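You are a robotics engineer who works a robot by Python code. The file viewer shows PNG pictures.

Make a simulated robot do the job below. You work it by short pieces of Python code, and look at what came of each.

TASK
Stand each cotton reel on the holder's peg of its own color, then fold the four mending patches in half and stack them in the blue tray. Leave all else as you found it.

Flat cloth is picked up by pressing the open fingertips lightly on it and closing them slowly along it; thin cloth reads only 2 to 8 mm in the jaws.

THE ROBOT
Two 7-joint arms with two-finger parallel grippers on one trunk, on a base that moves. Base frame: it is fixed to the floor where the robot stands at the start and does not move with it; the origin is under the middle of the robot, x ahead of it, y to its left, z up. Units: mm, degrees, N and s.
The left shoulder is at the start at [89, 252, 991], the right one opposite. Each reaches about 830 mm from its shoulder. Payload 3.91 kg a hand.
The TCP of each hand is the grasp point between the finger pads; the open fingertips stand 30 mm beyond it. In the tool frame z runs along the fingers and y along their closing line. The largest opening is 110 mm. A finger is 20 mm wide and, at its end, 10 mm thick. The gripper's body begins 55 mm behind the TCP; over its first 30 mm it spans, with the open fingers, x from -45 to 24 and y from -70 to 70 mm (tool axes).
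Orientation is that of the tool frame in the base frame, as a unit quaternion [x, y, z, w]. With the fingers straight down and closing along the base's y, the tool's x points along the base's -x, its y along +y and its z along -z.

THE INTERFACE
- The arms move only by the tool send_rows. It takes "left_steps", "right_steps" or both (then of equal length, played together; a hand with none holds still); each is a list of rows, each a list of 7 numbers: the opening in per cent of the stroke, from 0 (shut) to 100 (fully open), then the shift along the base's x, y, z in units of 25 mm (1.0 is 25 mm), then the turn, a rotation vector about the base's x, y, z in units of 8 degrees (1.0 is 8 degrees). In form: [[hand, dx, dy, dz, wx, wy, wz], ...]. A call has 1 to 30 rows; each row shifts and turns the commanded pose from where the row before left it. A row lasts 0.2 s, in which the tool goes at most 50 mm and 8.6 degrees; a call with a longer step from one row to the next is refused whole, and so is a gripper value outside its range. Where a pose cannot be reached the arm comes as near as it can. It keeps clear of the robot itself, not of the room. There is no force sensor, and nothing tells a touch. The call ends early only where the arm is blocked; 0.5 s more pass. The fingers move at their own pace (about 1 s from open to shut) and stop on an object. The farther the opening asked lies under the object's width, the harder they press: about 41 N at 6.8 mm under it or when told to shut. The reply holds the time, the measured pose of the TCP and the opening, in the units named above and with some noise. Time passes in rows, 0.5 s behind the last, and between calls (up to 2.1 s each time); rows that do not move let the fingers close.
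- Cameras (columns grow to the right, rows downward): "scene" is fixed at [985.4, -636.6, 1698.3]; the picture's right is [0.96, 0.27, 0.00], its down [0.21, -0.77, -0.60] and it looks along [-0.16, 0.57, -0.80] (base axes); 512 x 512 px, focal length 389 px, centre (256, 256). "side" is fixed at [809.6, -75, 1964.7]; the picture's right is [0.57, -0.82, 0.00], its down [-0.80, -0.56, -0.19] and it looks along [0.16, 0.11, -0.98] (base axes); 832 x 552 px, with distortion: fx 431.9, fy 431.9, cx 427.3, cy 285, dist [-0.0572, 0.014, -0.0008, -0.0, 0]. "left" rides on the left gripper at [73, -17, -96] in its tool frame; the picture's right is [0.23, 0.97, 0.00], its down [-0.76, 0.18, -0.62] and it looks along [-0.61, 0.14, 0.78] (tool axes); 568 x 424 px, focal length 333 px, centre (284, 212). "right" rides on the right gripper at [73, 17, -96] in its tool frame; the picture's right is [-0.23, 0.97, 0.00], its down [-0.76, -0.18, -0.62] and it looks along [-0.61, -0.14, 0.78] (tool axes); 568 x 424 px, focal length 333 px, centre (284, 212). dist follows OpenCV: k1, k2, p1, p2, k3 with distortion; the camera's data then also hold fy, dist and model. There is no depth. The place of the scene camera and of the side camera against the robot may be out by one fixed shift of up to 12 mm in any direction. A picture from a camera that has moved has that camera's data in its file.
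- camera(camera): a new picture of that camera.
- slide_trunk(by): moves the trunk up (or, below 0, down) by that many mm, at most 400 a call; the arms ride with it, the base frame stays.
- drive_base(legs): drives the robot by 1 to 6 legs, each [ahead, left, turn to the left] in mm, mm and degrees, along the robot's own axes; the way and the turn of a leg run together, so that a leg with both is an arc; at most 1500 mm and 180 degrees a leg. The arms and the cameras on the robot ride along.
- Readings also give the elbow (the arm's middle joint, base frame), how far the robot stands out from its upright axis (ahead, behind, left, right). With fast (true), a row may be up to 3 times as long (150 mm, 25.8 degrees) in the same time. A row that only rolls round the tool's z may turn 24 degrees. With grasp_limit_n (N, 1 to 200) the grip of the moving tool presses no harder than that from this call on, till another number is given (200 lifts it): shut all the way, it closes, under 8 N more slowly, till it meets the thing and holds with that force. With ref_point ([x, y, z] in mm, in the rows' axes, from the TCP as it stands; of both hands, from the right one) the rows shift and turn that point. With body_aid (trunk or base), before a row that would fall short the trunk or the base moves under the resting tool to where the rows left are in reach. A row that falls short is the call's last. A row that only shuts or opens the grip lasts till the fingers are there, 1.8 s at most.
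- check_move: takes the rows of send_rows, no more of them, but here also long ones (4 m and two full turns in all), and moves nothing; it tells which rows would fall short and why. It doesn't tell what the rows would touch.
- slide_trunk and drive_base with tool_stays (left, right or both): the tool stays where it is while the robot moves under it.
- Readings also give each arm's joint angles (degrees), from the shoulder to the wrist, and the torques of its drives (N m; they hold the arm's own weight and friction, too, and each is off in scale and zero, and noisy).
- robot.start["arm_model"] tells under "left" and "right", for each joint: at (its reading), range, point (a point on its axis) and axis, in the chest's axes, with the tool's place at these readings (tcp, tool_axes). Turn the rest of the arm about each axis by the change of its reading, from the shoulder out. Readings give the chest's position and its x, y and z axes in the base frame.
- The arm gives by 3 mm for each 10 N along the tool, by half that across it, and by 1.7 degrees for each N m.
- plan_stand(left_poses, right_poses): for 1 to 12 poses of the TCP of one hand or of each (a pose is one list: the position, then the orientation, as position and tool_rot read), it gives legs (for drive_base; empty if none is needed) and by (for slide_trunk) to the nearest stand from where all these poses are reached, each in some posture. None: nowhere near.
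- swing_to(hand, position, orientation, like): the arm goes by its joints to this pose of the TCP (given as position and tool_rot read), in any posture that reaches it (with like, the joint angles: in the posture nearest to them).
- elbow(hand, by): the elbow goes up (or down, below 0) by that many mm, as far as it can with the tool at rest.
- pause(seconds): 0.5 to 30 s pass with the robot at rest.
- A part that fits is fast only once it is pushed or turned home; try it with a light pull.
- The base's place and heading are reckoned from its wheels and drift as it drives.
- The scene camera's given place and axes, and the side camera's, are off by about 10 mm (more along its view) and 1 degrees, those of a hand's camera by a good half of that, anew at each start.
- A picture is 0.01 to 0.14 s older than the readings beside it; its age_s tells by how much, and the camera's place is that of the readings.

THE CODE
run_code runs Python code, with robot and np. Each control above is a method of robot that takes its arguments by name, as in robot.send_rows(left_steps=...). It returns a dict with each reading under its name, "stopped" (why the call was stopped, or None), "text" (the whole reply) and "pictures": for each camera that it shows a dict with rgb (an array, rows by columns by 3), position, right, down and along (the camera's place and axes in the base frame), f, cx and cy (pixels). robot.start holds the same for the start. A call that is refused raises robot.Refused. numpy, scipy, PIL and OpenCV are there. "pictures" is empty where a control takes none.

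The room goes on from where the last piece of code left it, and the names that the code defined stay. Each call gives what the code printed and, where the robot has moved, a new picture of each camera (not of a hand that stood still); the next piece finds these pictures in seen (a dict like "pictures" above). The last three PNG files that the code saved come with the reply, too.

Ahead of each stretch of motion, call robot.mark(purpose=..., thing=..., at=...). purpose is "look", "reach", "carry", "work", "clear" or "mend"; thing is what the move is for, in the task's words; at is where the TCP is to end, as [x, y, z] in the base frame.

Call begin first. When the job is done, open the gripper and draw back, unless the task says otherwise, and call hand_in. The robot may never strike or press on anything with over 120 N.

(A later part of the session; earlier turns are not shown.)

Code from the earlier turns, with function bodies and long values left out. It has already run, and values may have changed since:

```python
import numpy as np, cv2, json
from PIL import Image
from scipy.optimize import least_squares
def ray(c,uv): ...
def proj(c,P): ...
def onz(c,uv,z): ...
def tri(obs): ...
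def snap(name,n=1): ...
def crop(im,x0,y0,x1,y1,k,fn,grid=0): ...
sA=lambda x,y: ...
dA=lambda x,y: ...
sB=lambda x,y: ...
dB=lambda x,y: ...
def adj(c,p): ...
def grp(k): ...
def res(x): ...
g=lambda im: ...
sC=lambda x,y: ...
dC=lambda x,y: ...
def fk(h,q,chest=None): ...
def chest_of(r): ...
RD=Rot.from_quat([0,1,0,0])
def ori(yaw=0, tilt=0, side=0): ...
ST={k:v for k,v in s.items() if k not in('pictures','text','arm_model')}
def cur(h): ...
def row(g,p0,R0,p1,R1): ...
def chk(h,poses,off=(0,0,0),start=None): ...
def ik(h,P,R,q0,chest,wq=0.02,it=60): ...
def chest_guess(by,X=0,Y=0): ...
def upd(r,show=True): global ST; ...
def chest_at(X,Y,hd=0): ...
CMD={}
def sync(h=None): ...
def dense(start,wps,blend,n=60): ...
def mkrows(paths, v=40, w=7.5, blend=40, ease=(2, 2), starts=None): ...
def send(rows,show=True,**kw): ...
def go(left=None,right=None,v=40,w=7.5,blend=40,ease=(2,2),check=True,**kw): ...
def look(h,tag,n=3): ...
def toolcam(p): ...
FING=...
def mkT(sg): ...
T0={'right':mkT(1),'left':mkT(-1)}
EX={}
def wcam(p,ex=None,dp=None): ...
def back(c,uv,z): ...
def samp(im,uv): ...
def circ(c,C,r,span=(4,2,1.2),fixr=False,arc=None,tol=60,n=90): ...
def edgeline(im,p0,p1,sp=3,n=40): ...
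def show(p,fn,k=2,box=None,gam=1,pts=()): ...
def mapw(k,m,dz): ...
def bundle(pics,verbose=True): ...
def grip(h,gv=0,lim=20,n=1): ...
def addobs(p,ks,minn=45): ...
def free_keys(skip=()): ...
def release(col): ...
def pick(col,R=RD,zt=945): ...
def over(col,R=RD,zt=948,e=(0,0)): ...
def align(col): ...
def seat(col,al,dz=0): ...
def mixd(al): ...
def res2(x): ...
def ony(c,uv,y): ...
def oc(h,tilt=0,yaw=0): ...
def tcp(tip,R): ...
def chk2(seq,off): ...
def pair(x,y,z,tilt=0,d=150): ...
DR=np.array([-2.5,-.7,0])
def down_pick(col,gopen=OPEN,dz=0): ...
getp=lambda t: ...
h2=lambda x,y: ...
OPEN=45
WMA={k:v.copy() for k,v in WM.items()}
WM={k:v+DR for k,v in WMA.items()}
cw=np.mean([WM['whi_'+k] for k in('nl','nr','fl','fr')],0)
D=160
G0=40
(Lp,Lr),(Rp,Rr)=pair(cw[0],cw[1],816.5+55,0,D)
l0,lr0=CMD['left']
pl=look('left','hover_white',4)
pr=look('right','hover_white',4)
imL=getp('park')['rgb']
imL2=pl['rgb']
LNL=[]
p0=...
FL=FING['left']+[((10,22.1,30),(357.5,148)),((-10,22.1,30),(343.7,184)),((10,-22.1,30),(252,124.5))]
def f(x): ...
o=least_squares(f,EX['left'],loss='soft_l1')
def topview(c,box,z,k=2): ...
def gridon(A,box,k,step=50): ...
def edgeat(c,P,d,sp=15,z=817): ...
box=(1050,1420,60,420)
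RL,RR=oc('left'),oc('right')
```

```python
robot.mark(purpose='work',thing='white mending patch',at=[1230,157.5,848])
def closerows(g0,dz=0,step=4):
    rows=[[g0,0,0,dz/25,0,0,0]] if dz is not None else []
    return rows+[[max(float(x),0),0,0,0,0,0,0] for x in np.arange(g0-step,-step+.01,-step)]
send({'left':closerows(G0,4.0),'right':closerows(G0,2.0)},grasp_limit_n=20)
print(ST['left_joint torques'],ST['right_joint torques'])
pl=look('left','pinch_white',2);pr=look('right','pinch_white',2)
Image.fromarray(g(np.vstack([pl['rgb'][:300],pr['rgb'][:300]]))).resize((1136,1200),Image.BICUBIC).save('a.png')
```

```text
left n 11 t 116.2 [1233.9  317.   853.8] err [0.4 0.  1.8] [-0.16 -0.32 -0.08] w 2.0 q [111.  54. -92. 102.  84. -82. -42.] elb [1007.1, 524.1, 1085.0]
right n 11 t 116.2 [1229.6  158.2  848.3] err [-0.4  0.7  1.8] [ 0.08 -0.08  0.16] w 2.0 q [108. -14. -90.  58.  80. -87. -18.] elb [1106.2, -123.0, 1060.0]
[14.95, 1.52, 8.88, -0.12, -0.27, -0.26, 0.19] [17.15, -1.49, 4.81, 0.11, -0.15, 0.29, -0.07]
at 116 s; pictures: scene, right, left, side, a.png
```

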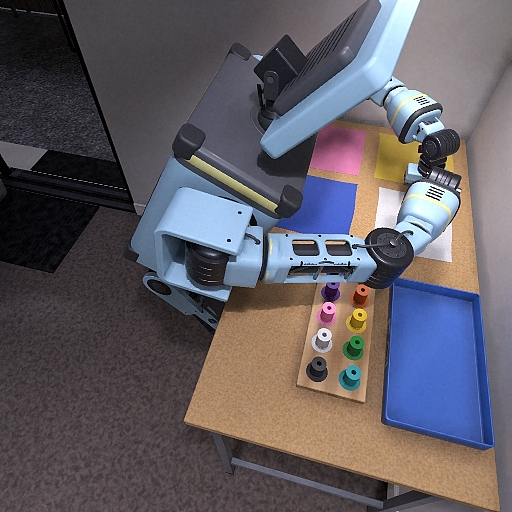

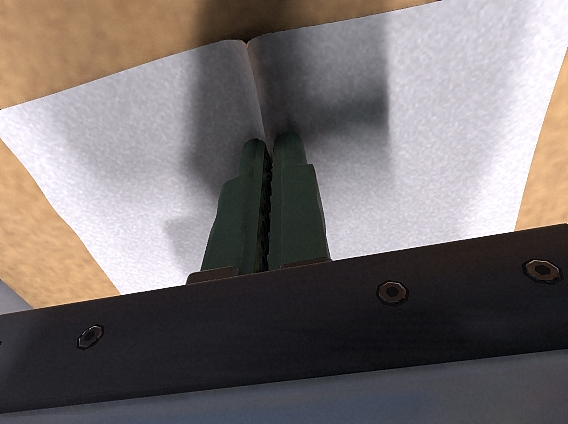

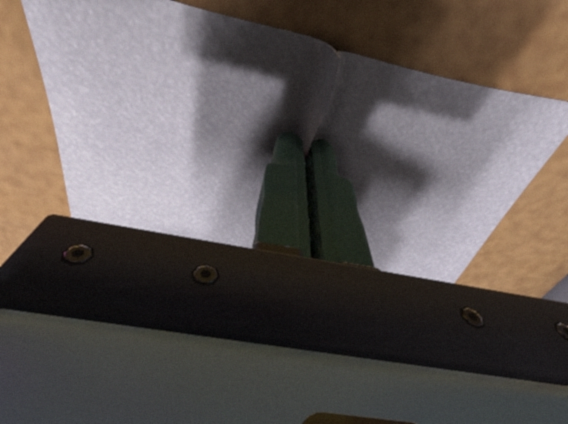

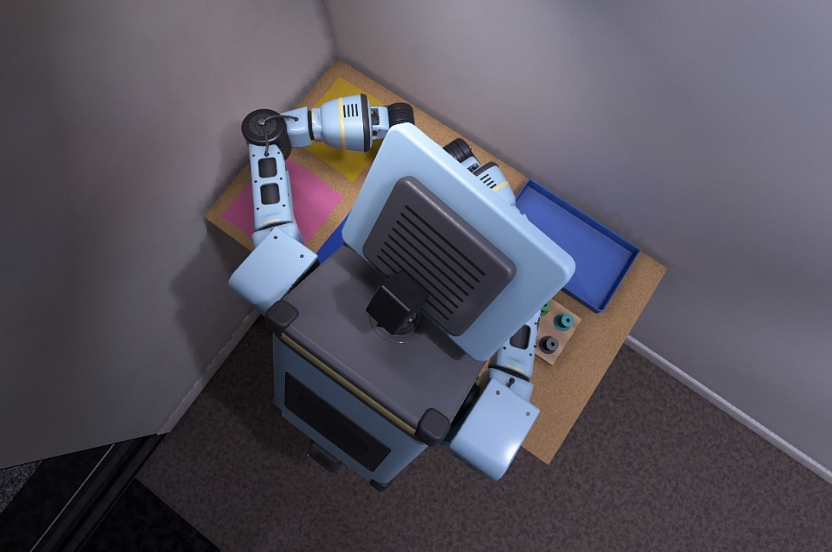

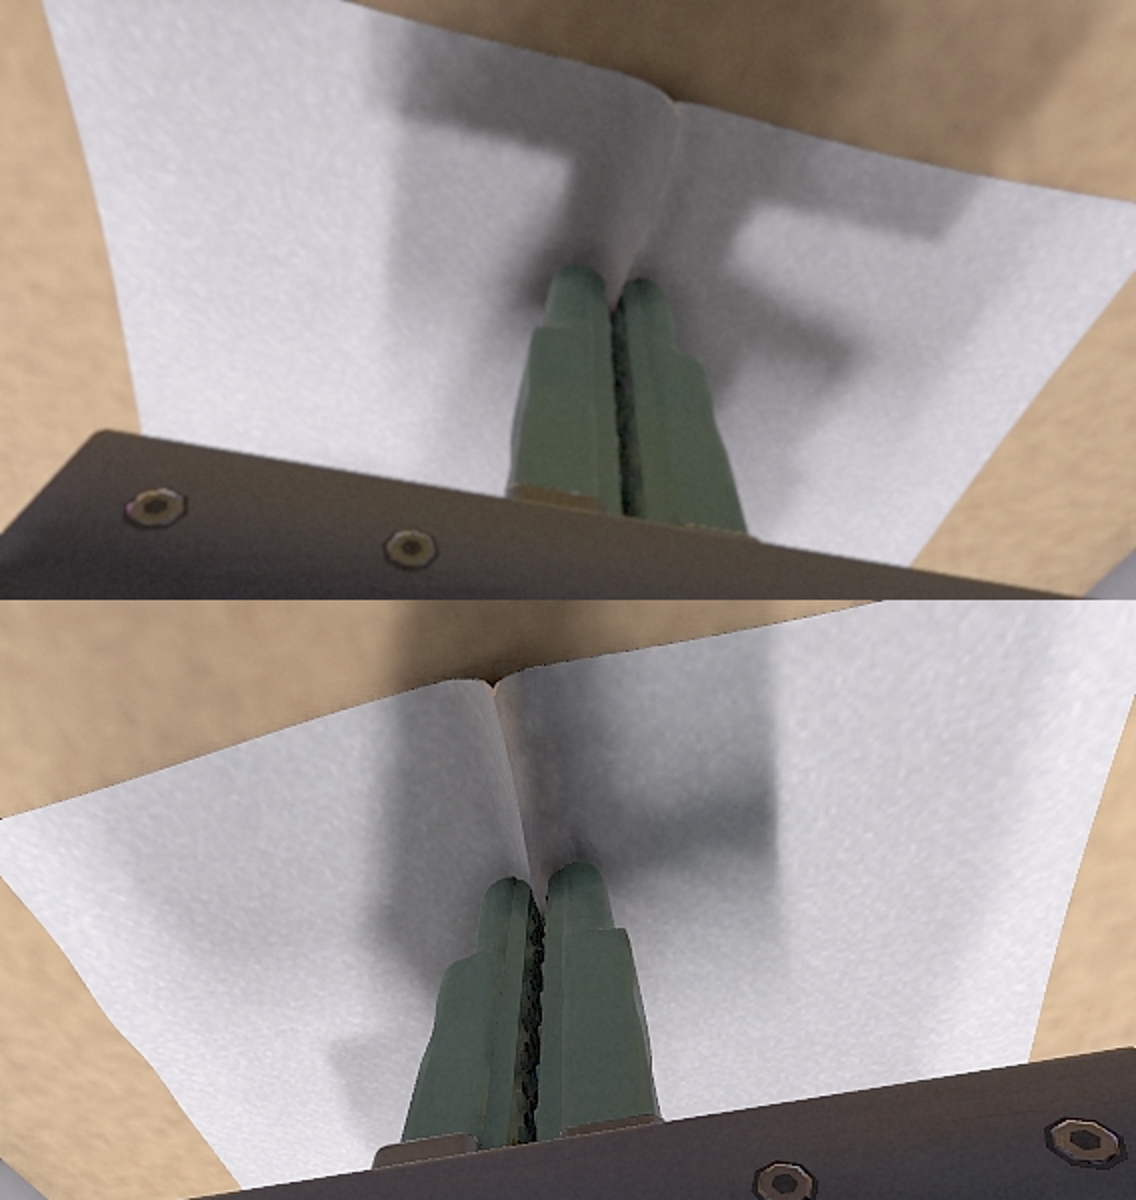

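```python
for p,ys in((pl,(317,280)),(pr,(157,195))):
    c=wcam(p);z=p['P'][2]-32
    for y in ys:
        a_=edgeat(c,(1120,y),(1,0),22,z)[0];b_=edgeat(c,(1340,y),(1,0),22,z)[0];print(p['h'],y,round(a_-p['P'][0],1),round(b_-p['P'][0],1))
OFFL=np.array([3.5,0,5.5])   # told left minus told right, for the same true place
l0,r0=CMD['left'][0],CMD['right'][0]
robot.mark(purpose='work',thing='white mending patch',at=[float(r0[0]),float(r0[1]),float(r0[2]+150)])
go(left=[(l0+[0,0,150],RL,0)],right=[(r0+[0,0,150],RR,0)],v=18,ease=(3,3))
pl=look('left','hang_white',2);pr=look('right','hang_white',2)
Image.fromarray(g(np.vstack([pl['rgb'][:300],pr['rgb'][:300]]))).resize((1136,1200),Image.BICUBIC).save('a.png')
S1=snap('scene',3);crop(S1['rgb'],330,120,500,300,5,'b.png')
```

```text
left 317 -105.0 107.8
left 280 -105.5 109.9
right 157 -107.6 109.3
right 195 -106.6 110.3
left n 12 t 119.1 [1233.5  317.1 1002.4] err [0.  0.1 0.4] [ 0.24 -0.08 -0.16] w 2.0 q [124.  54. -85. 102.  95. -99. -42.] elb [1009.0, 523.1, 1141.1]
right n 12 t 119.1 [1230.4  157.8  997.2] err [0.4 0.3 0.7] [-0.   -0.16  0.  ] w 2.0 q [122. -14. -81.  58.  88. -99. -18.] elb [1109.0, -122.2, 1140.0]
at 120 s; pictures: scene, right, left, side, a.png, b.png
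```

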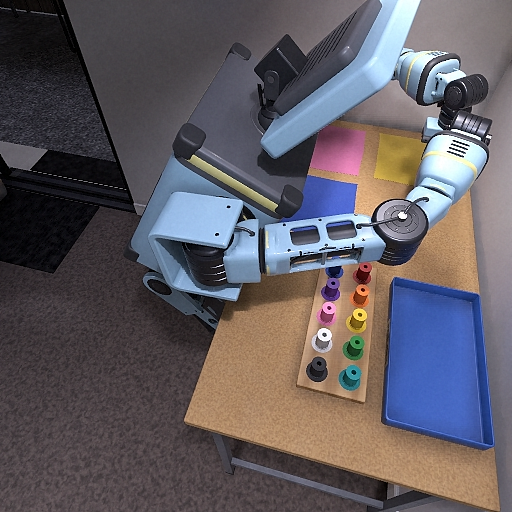

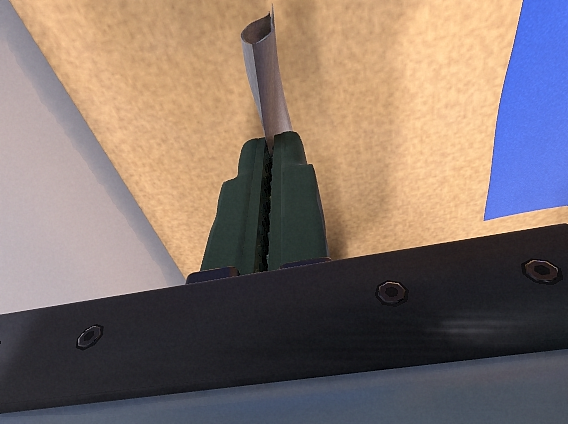

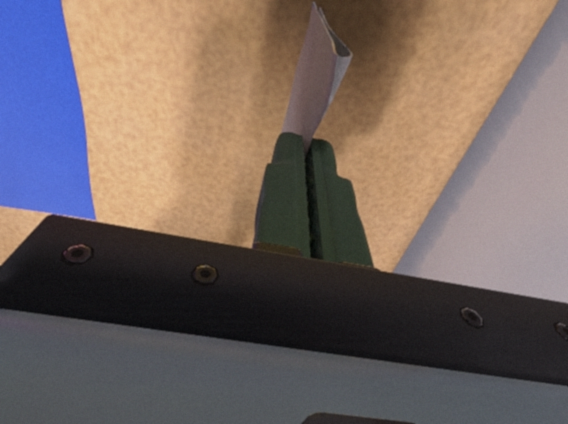

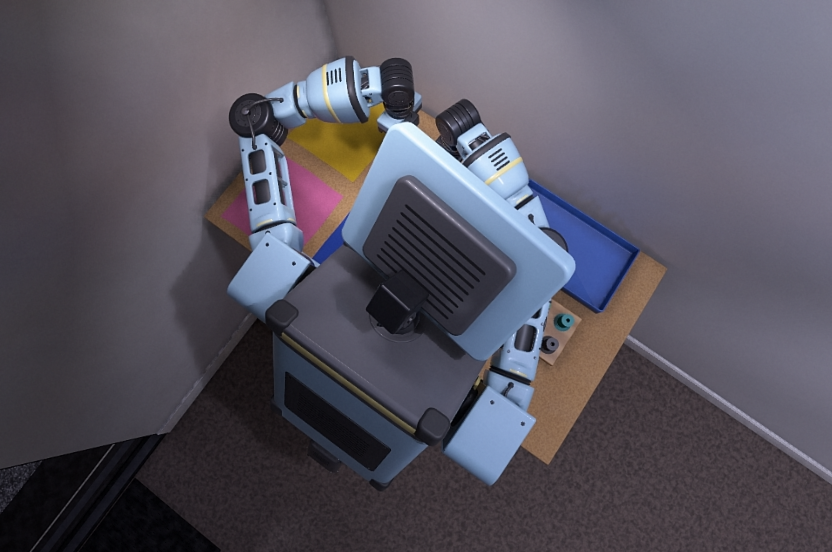

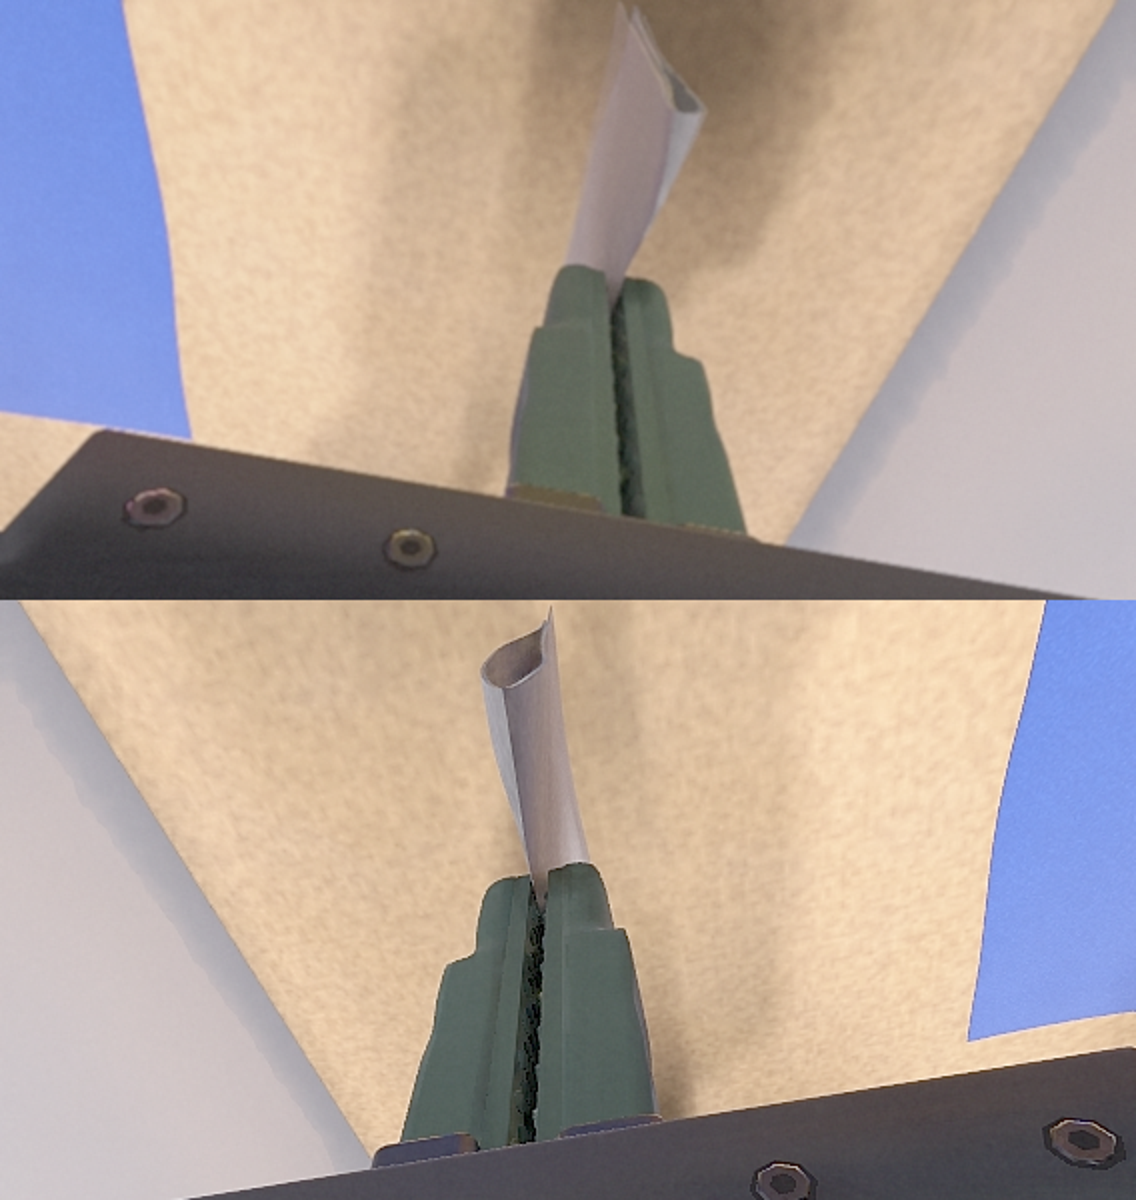

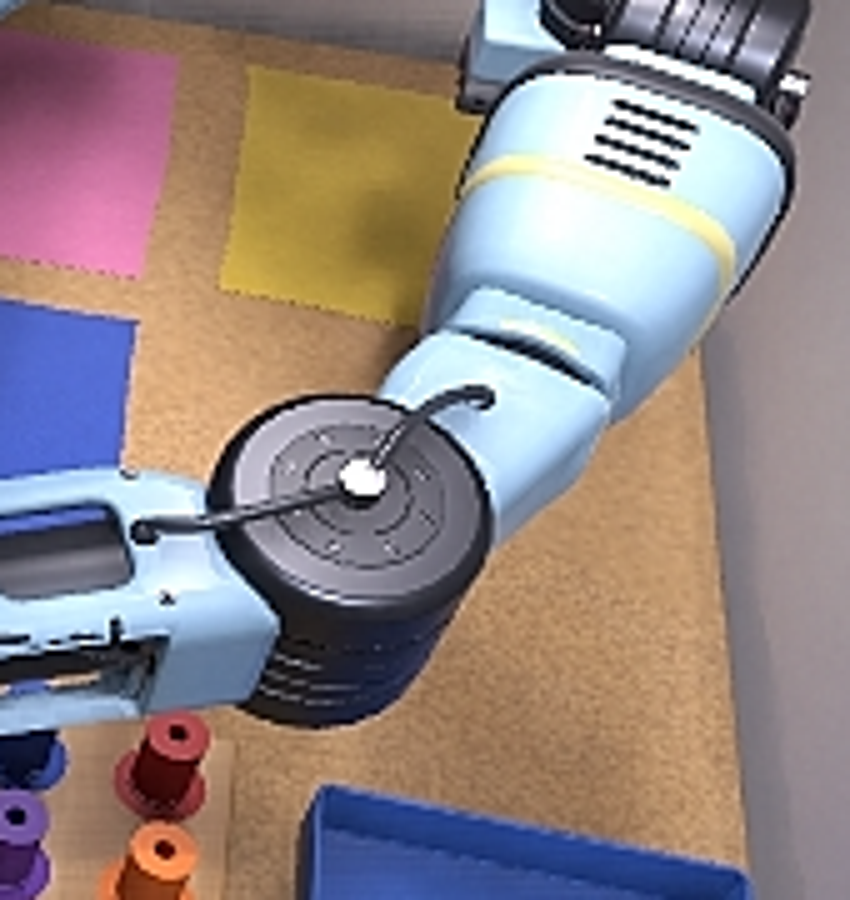

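```python
YT=-176
def pr2(x,y,z,tilt,d=None,offl=None,gv=0):
    (Lp,Lr),(Rp,Rr)=pair(x,y,z,tilt,D if d is None else d);return (Lp+(OFFL if offl is None else offl),Lr,gv),(Rp,Rr,gv)
def go2(wps,**kw): return go(left=[w[0] for w in wps],right=[w[1] for w in wps],**kw)
robot.mark(purpose='carry',thing='white mending patch',at=[1232,YT-78,860])
go2([pr2(1290,0,982,14,157),pr2(1352,YT,976,25,156)],v=32,blend=90,ease=(3,4))
pl=look('left','tray_white',2);pr=look('right','tray_white',2)
Image.fromarray(g(np.vstack([pl['rgb'][:300],pr['rgb'][:300]]))).resize((1136,1200),Image.BICUBIC).save('a.png')
S1=snap('scene',3);crop(S1['rgb'],350,250,512,460,5,'b.png')
```

```text
left n 17 t 124.3 [1343.   -97.9 1008.5] err [ 0.18  0.1  -0.19] [ 0.11 -0.24 -0.14] w 2.0 q [124. -14. -85.  52.  69. -85. -25.] elb [1106.9, 165.9, 1147.0]
right n 17 t 124.3 [1339.6 -253.7 1003.3] err [0.28 0.3  0.11] [-0.    0.19  0.  ] w 2.0 q [120.  49. -81.  97.  73. -83. -42.] elb [1038.0, -462.0, 1123.0]
at 125 s; pictures: scene, right, left, side, a.png, b.png
```

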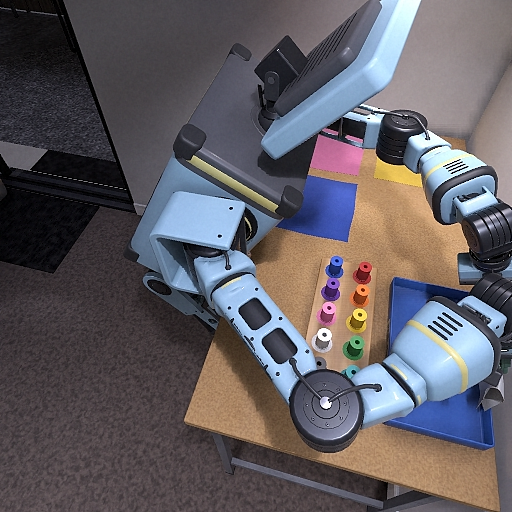

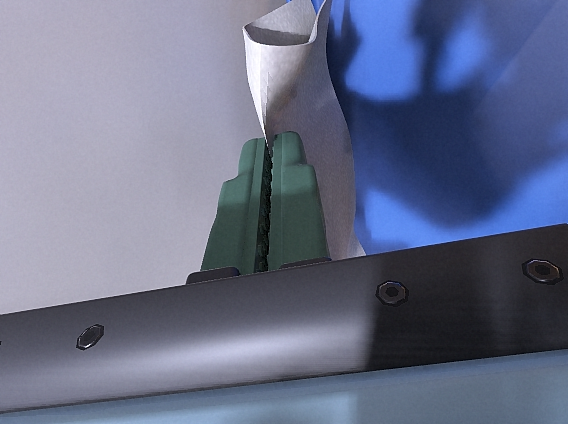

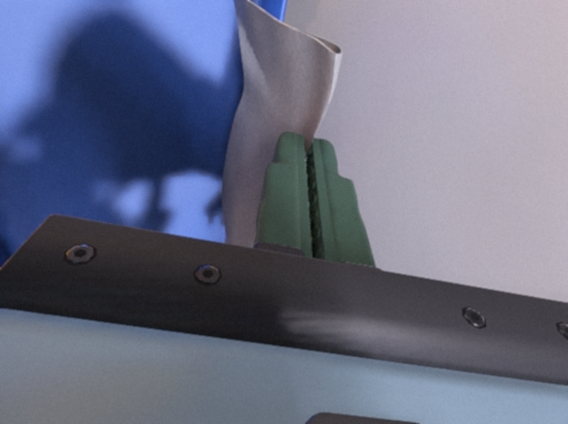

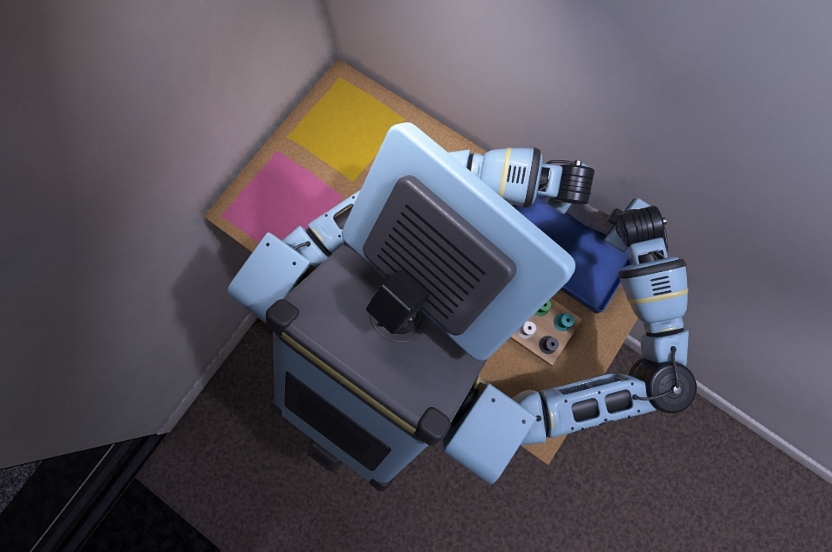

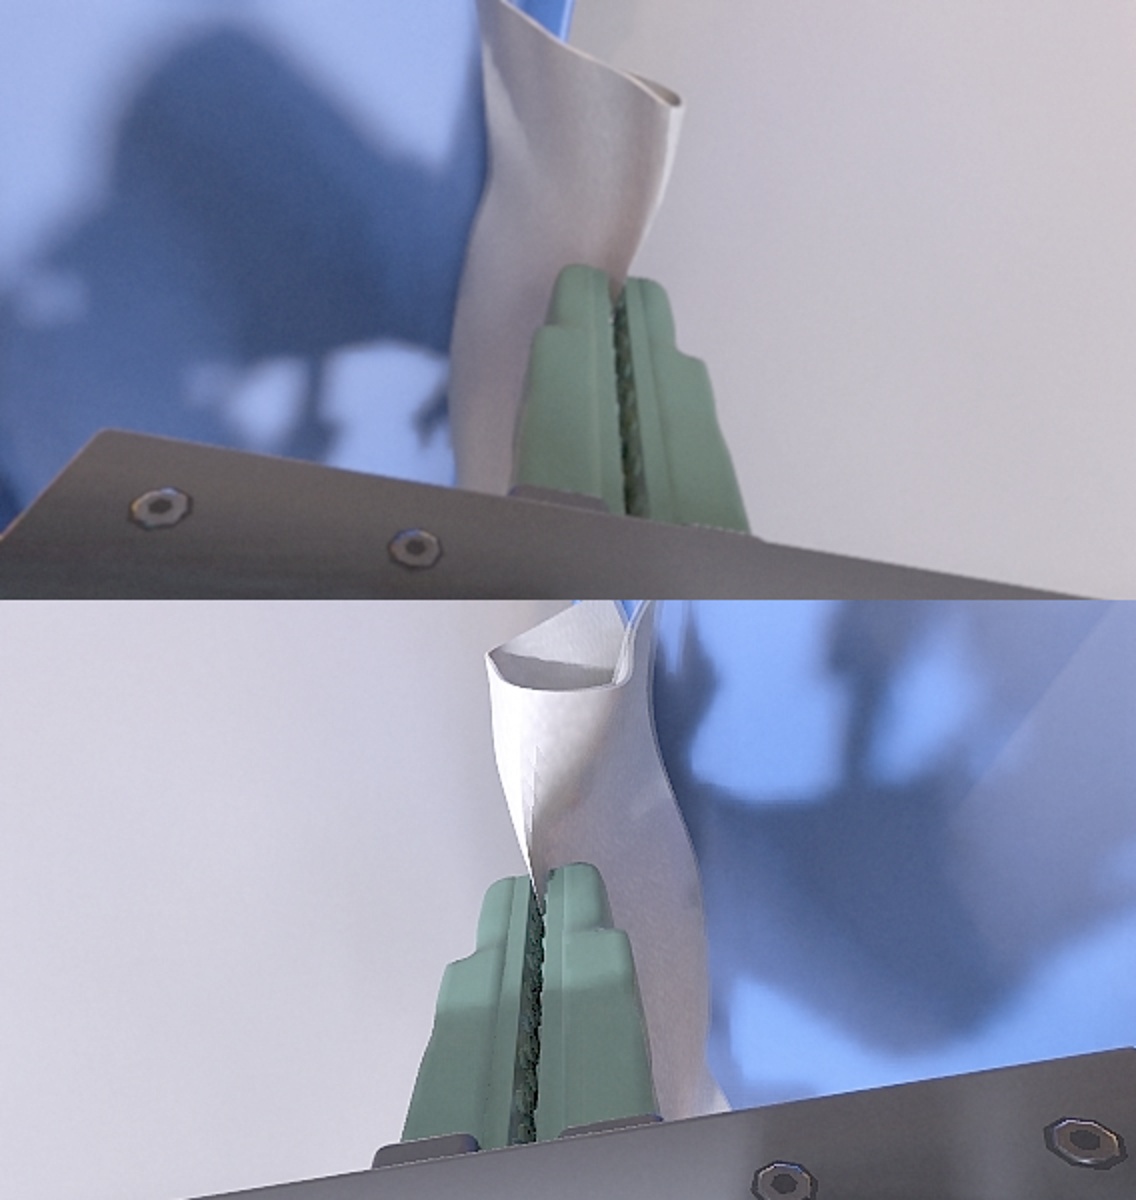

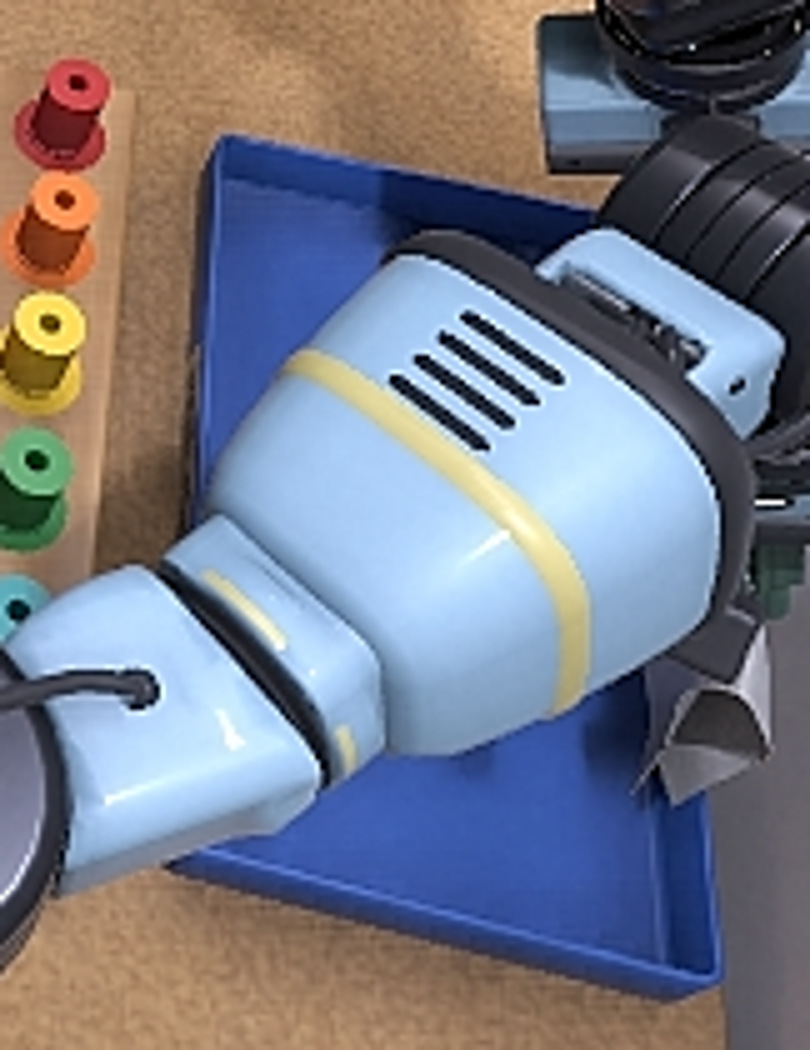

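```python
go2([pr2(1354,YT,942,25,157),pr2(1242,YT,835,25,158)],v=[16,15],blend=12,ease=(1,3))
pl=look('left','laid_white',2);pr=look('right','laid_white',2)
Image.fromarray(g(np.vstack([pl['rgb'][:300],pr['rgb'][:300]]))).resize((1136,1200),Image.BICUBIC).save('a.png')
S1=snap('scene',3);crop(S1['rgb'],350,250,512,460,5,'b.png')
```

```text
left n 15 t 128.3 [1232.5  -97.   867.3] err [-0.32  0.   -0.39] [ 0.27 -0.24 -0.11] w 2.0 q [111.  -6. -95.  82.  58. -85.   1.] elb [1116.1, 207.0, 1071.1]
right n 15 t 128.3 [1229.9 -254.7  862.5] err [0.58 0.3  0.31] [ 0.18  0.17 -0.04] w 2.0 q [103.  61. -87. 122.  56. -73. -25.] elb [977.0, -509.0, 1068.9]
at 128 s; pictures: scene, right, left, side, a.png, b.png
```

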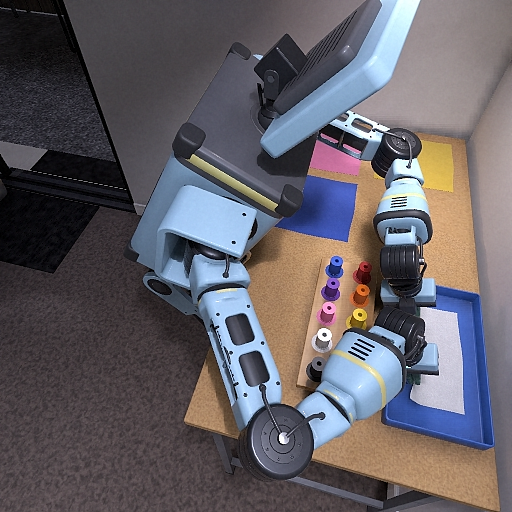

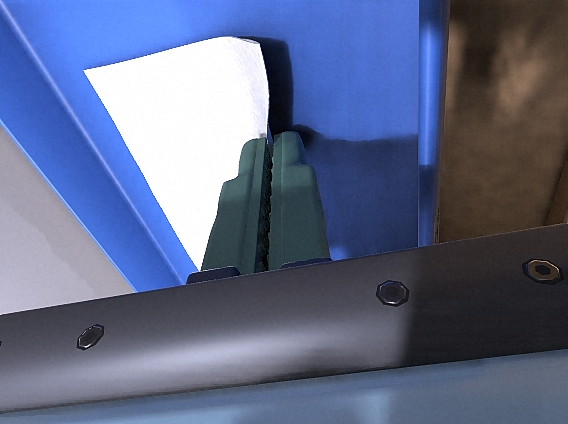

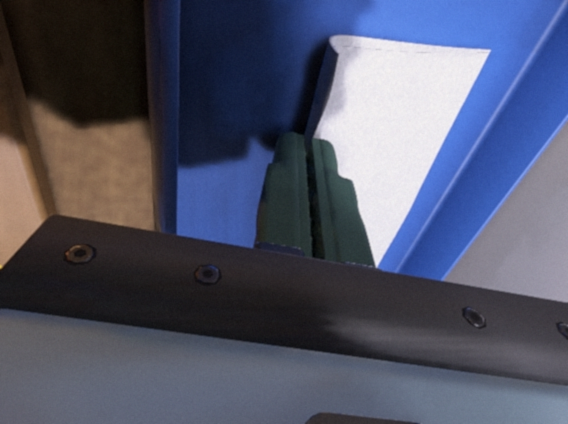

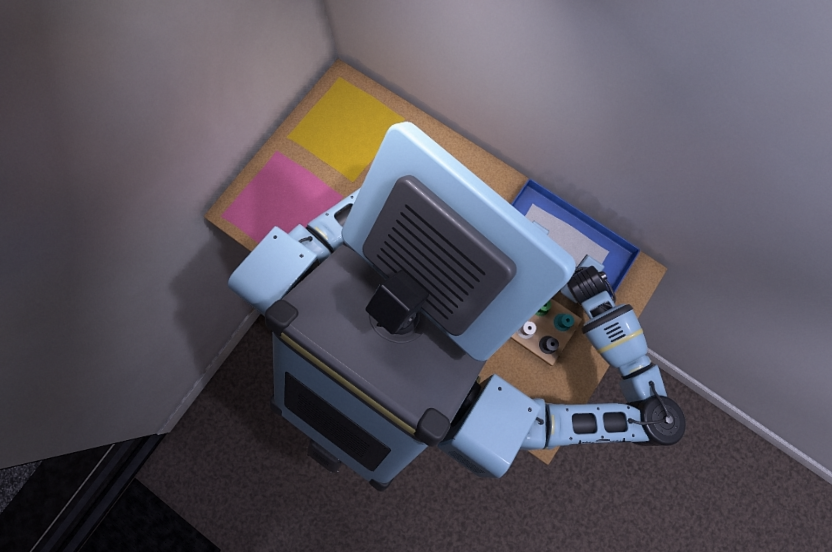

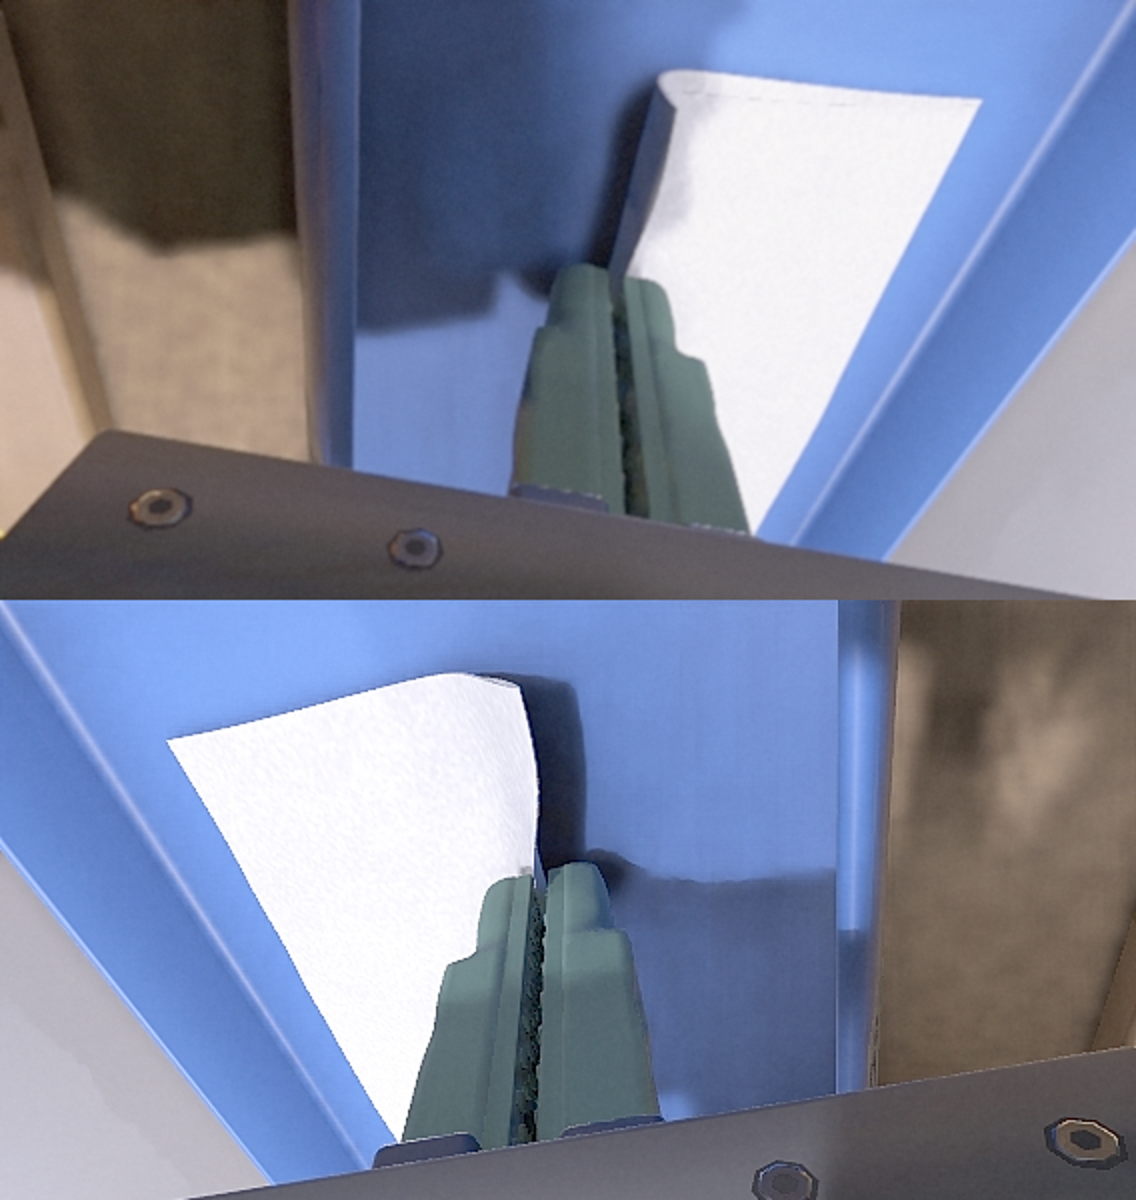

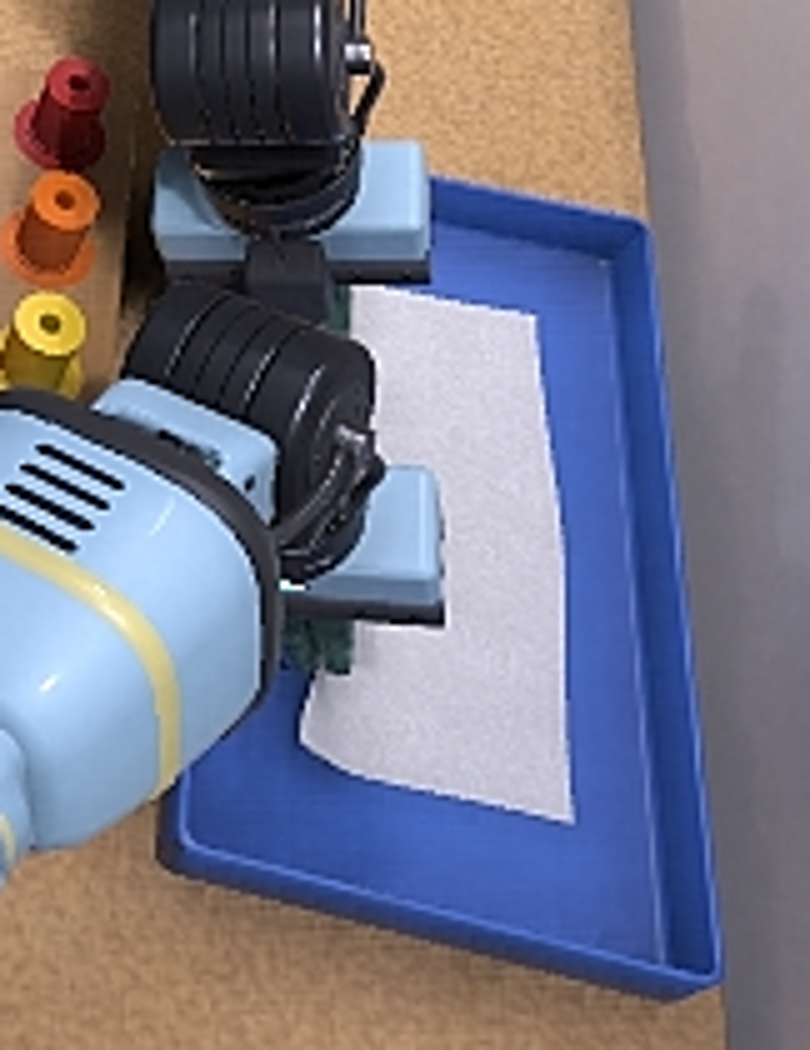

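```python
robot.mark(purpose='clear',thing='white mending patch',at=[1215,YT-79,930])
send({h:[[24,0,0,0,0,0,0]] for h in('left','right')})
def both(tag,box=(350,250,512,460)):
    pl=look('left',tag,2);pr=look('right',tag,2)
    Image.fromarray(g(np.vstack([pl['rgb'][:300],pr['rgb'][:300]]))).resize((1136,1200),Image.BICUBIC).save('a.png')
    S1=snap('scene',3);crop(S1['rgb'],*box,5,'b.png');return pl,pr,S1
pl,pr,S1=both('open_white')
```

```text
left n 1 t 129.1 [1232.5  -96.9  867.2] err [-0.32  0.1  -0.49] [ 0.27 -0.24 -0.11] w 25.8 q [111.  -6. -95.  82.  58. -85.   1.] elb [1116.1, 207.0, 1071.1]
right n 1 t 129.1 [1229.8 -254.4  862.4] err [0.48 0.6  0.21] [-0.25  0.09  0.03] w 25.8 q [103.  61. -87. 122.  55. -74. -24.] elb [977.9, -508.1, 1068.9]
at 129 s; pictures: scene, right, left, side, a.png, b.png
```

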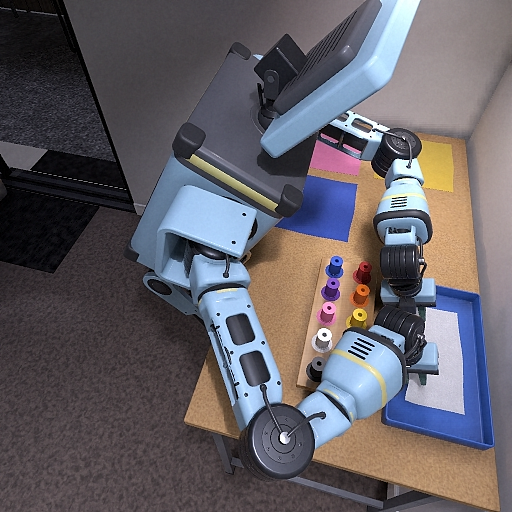

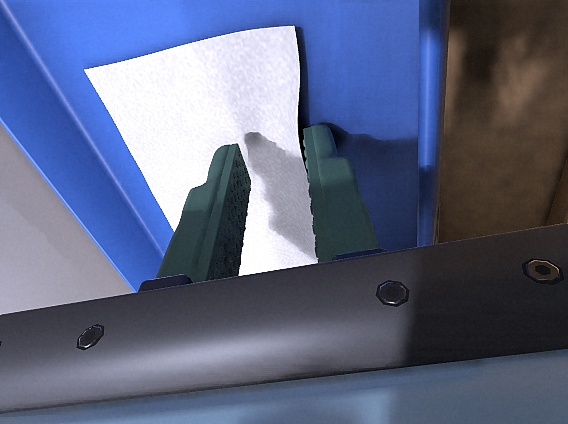

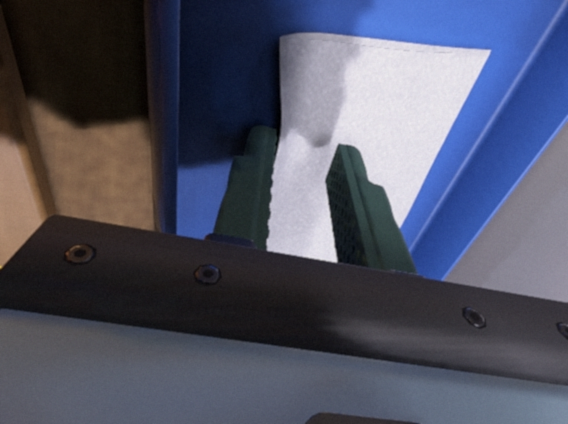

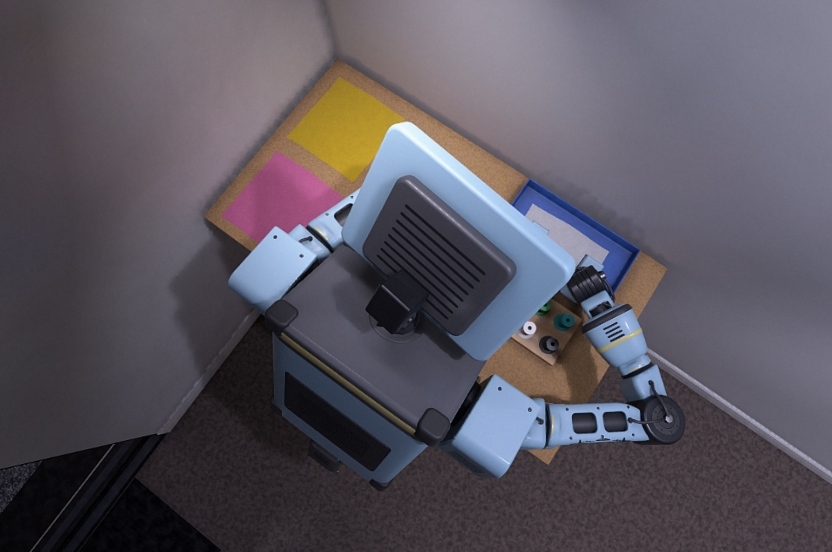

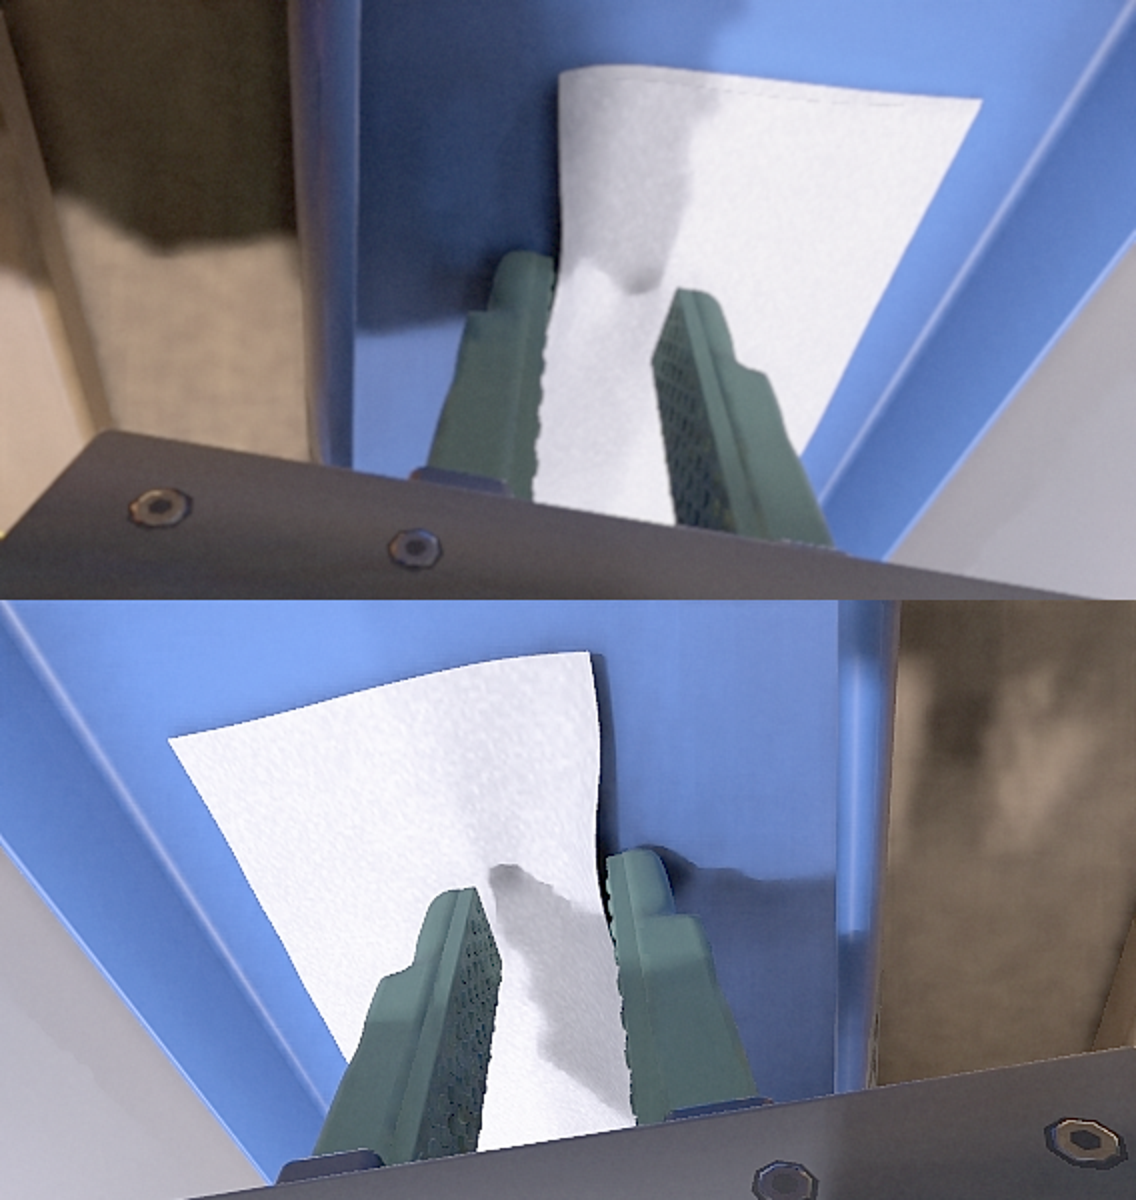

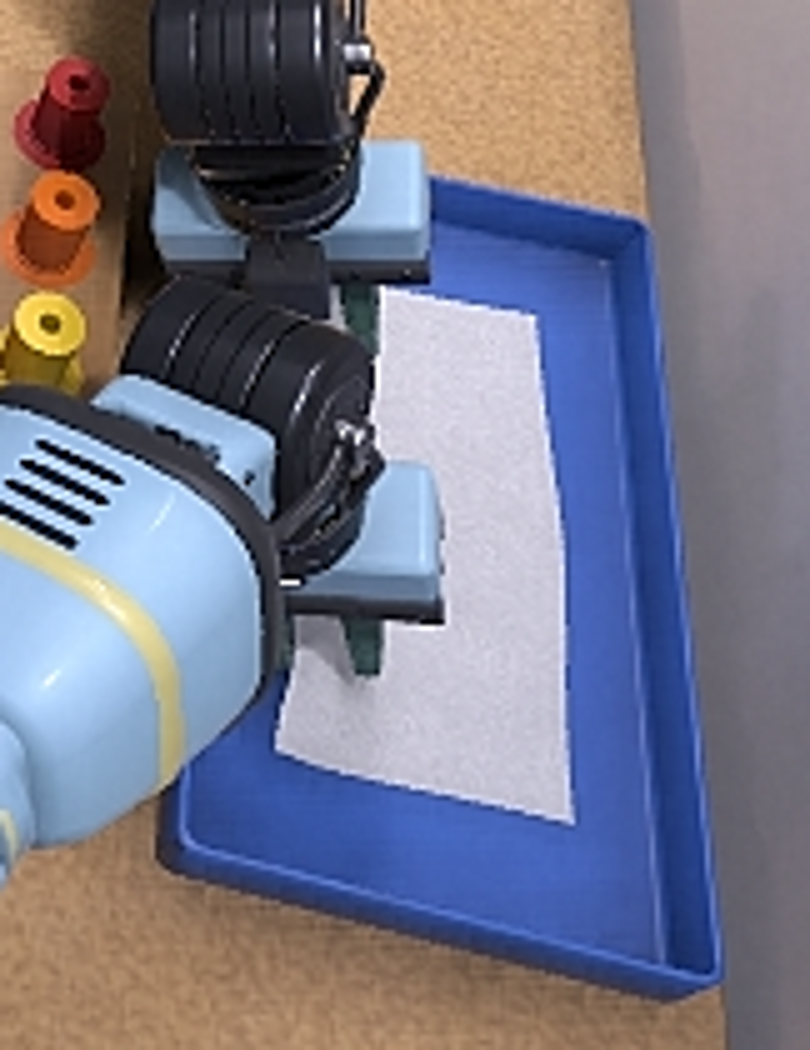

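```python
def backoff(h,dist=70):
    p,R=CMD[h];return p-R.apply([0,0,dist])
cy=np.mean([WM['yel_'+k] for k in('nl','nr','fl','fr')],0);print(cy)
GD=64;xl=cy[0]+4
robot.mark(purpose='reach',thing='yellow mending patch',at=[float(xl),432,852])
l1,r1=backoff('left',85),backoff('right',85);RLt,RRt=CMD['left'][1],CMD['right'][1]
go(left=[(l1,RLt,24),([xl,330,950],RL,GD),([xl,432,905],RL,GD),([xl,432,862],RL,GD),([xl,432,851.5],RL,GD)],
   right=[(r1,RRt,24),([1230,-70,960],RR,G0),([1230,-50,955],RR,G0),([1230,-50,955],RR,G0),([1230,-50,955],RR,G0)],v=[25,45,40,22,7],blend=[30,40,25,0],ease=(2,1))
print(ST['left_joint torques'],ST['stands out'])
pl,pr,S1=both('press_yellow')
```

```text
[1228.7   527.23  816.33]
left n 21 t 133.6 [1232.7  431.9  854.1] err [-0.  -0.1  2.6] [ 0.08 -0.24 -0.  ] w 70.4 q [107.  65. -86.  95.  84. -83. -60.] elb [954.8, 560.9, 1082.1]
right n 21 t 133.6 [1229.9  -49.3  955.7] err [-0.1  0.7  0.7] [ 0.    0.   -0.08] w 43.9 q [116.  23. -82.  96.  89. -97. -17.] elb [1113.9, -332.2, 1106.9]
[11.98, 1.88, 8.54, 0.0, -0.03, -0.18, 0.14] [570.0, 300.0, 600.0, 420.0]
at 134 s; pictures: scene, right, left, side, a.png, b.png
```

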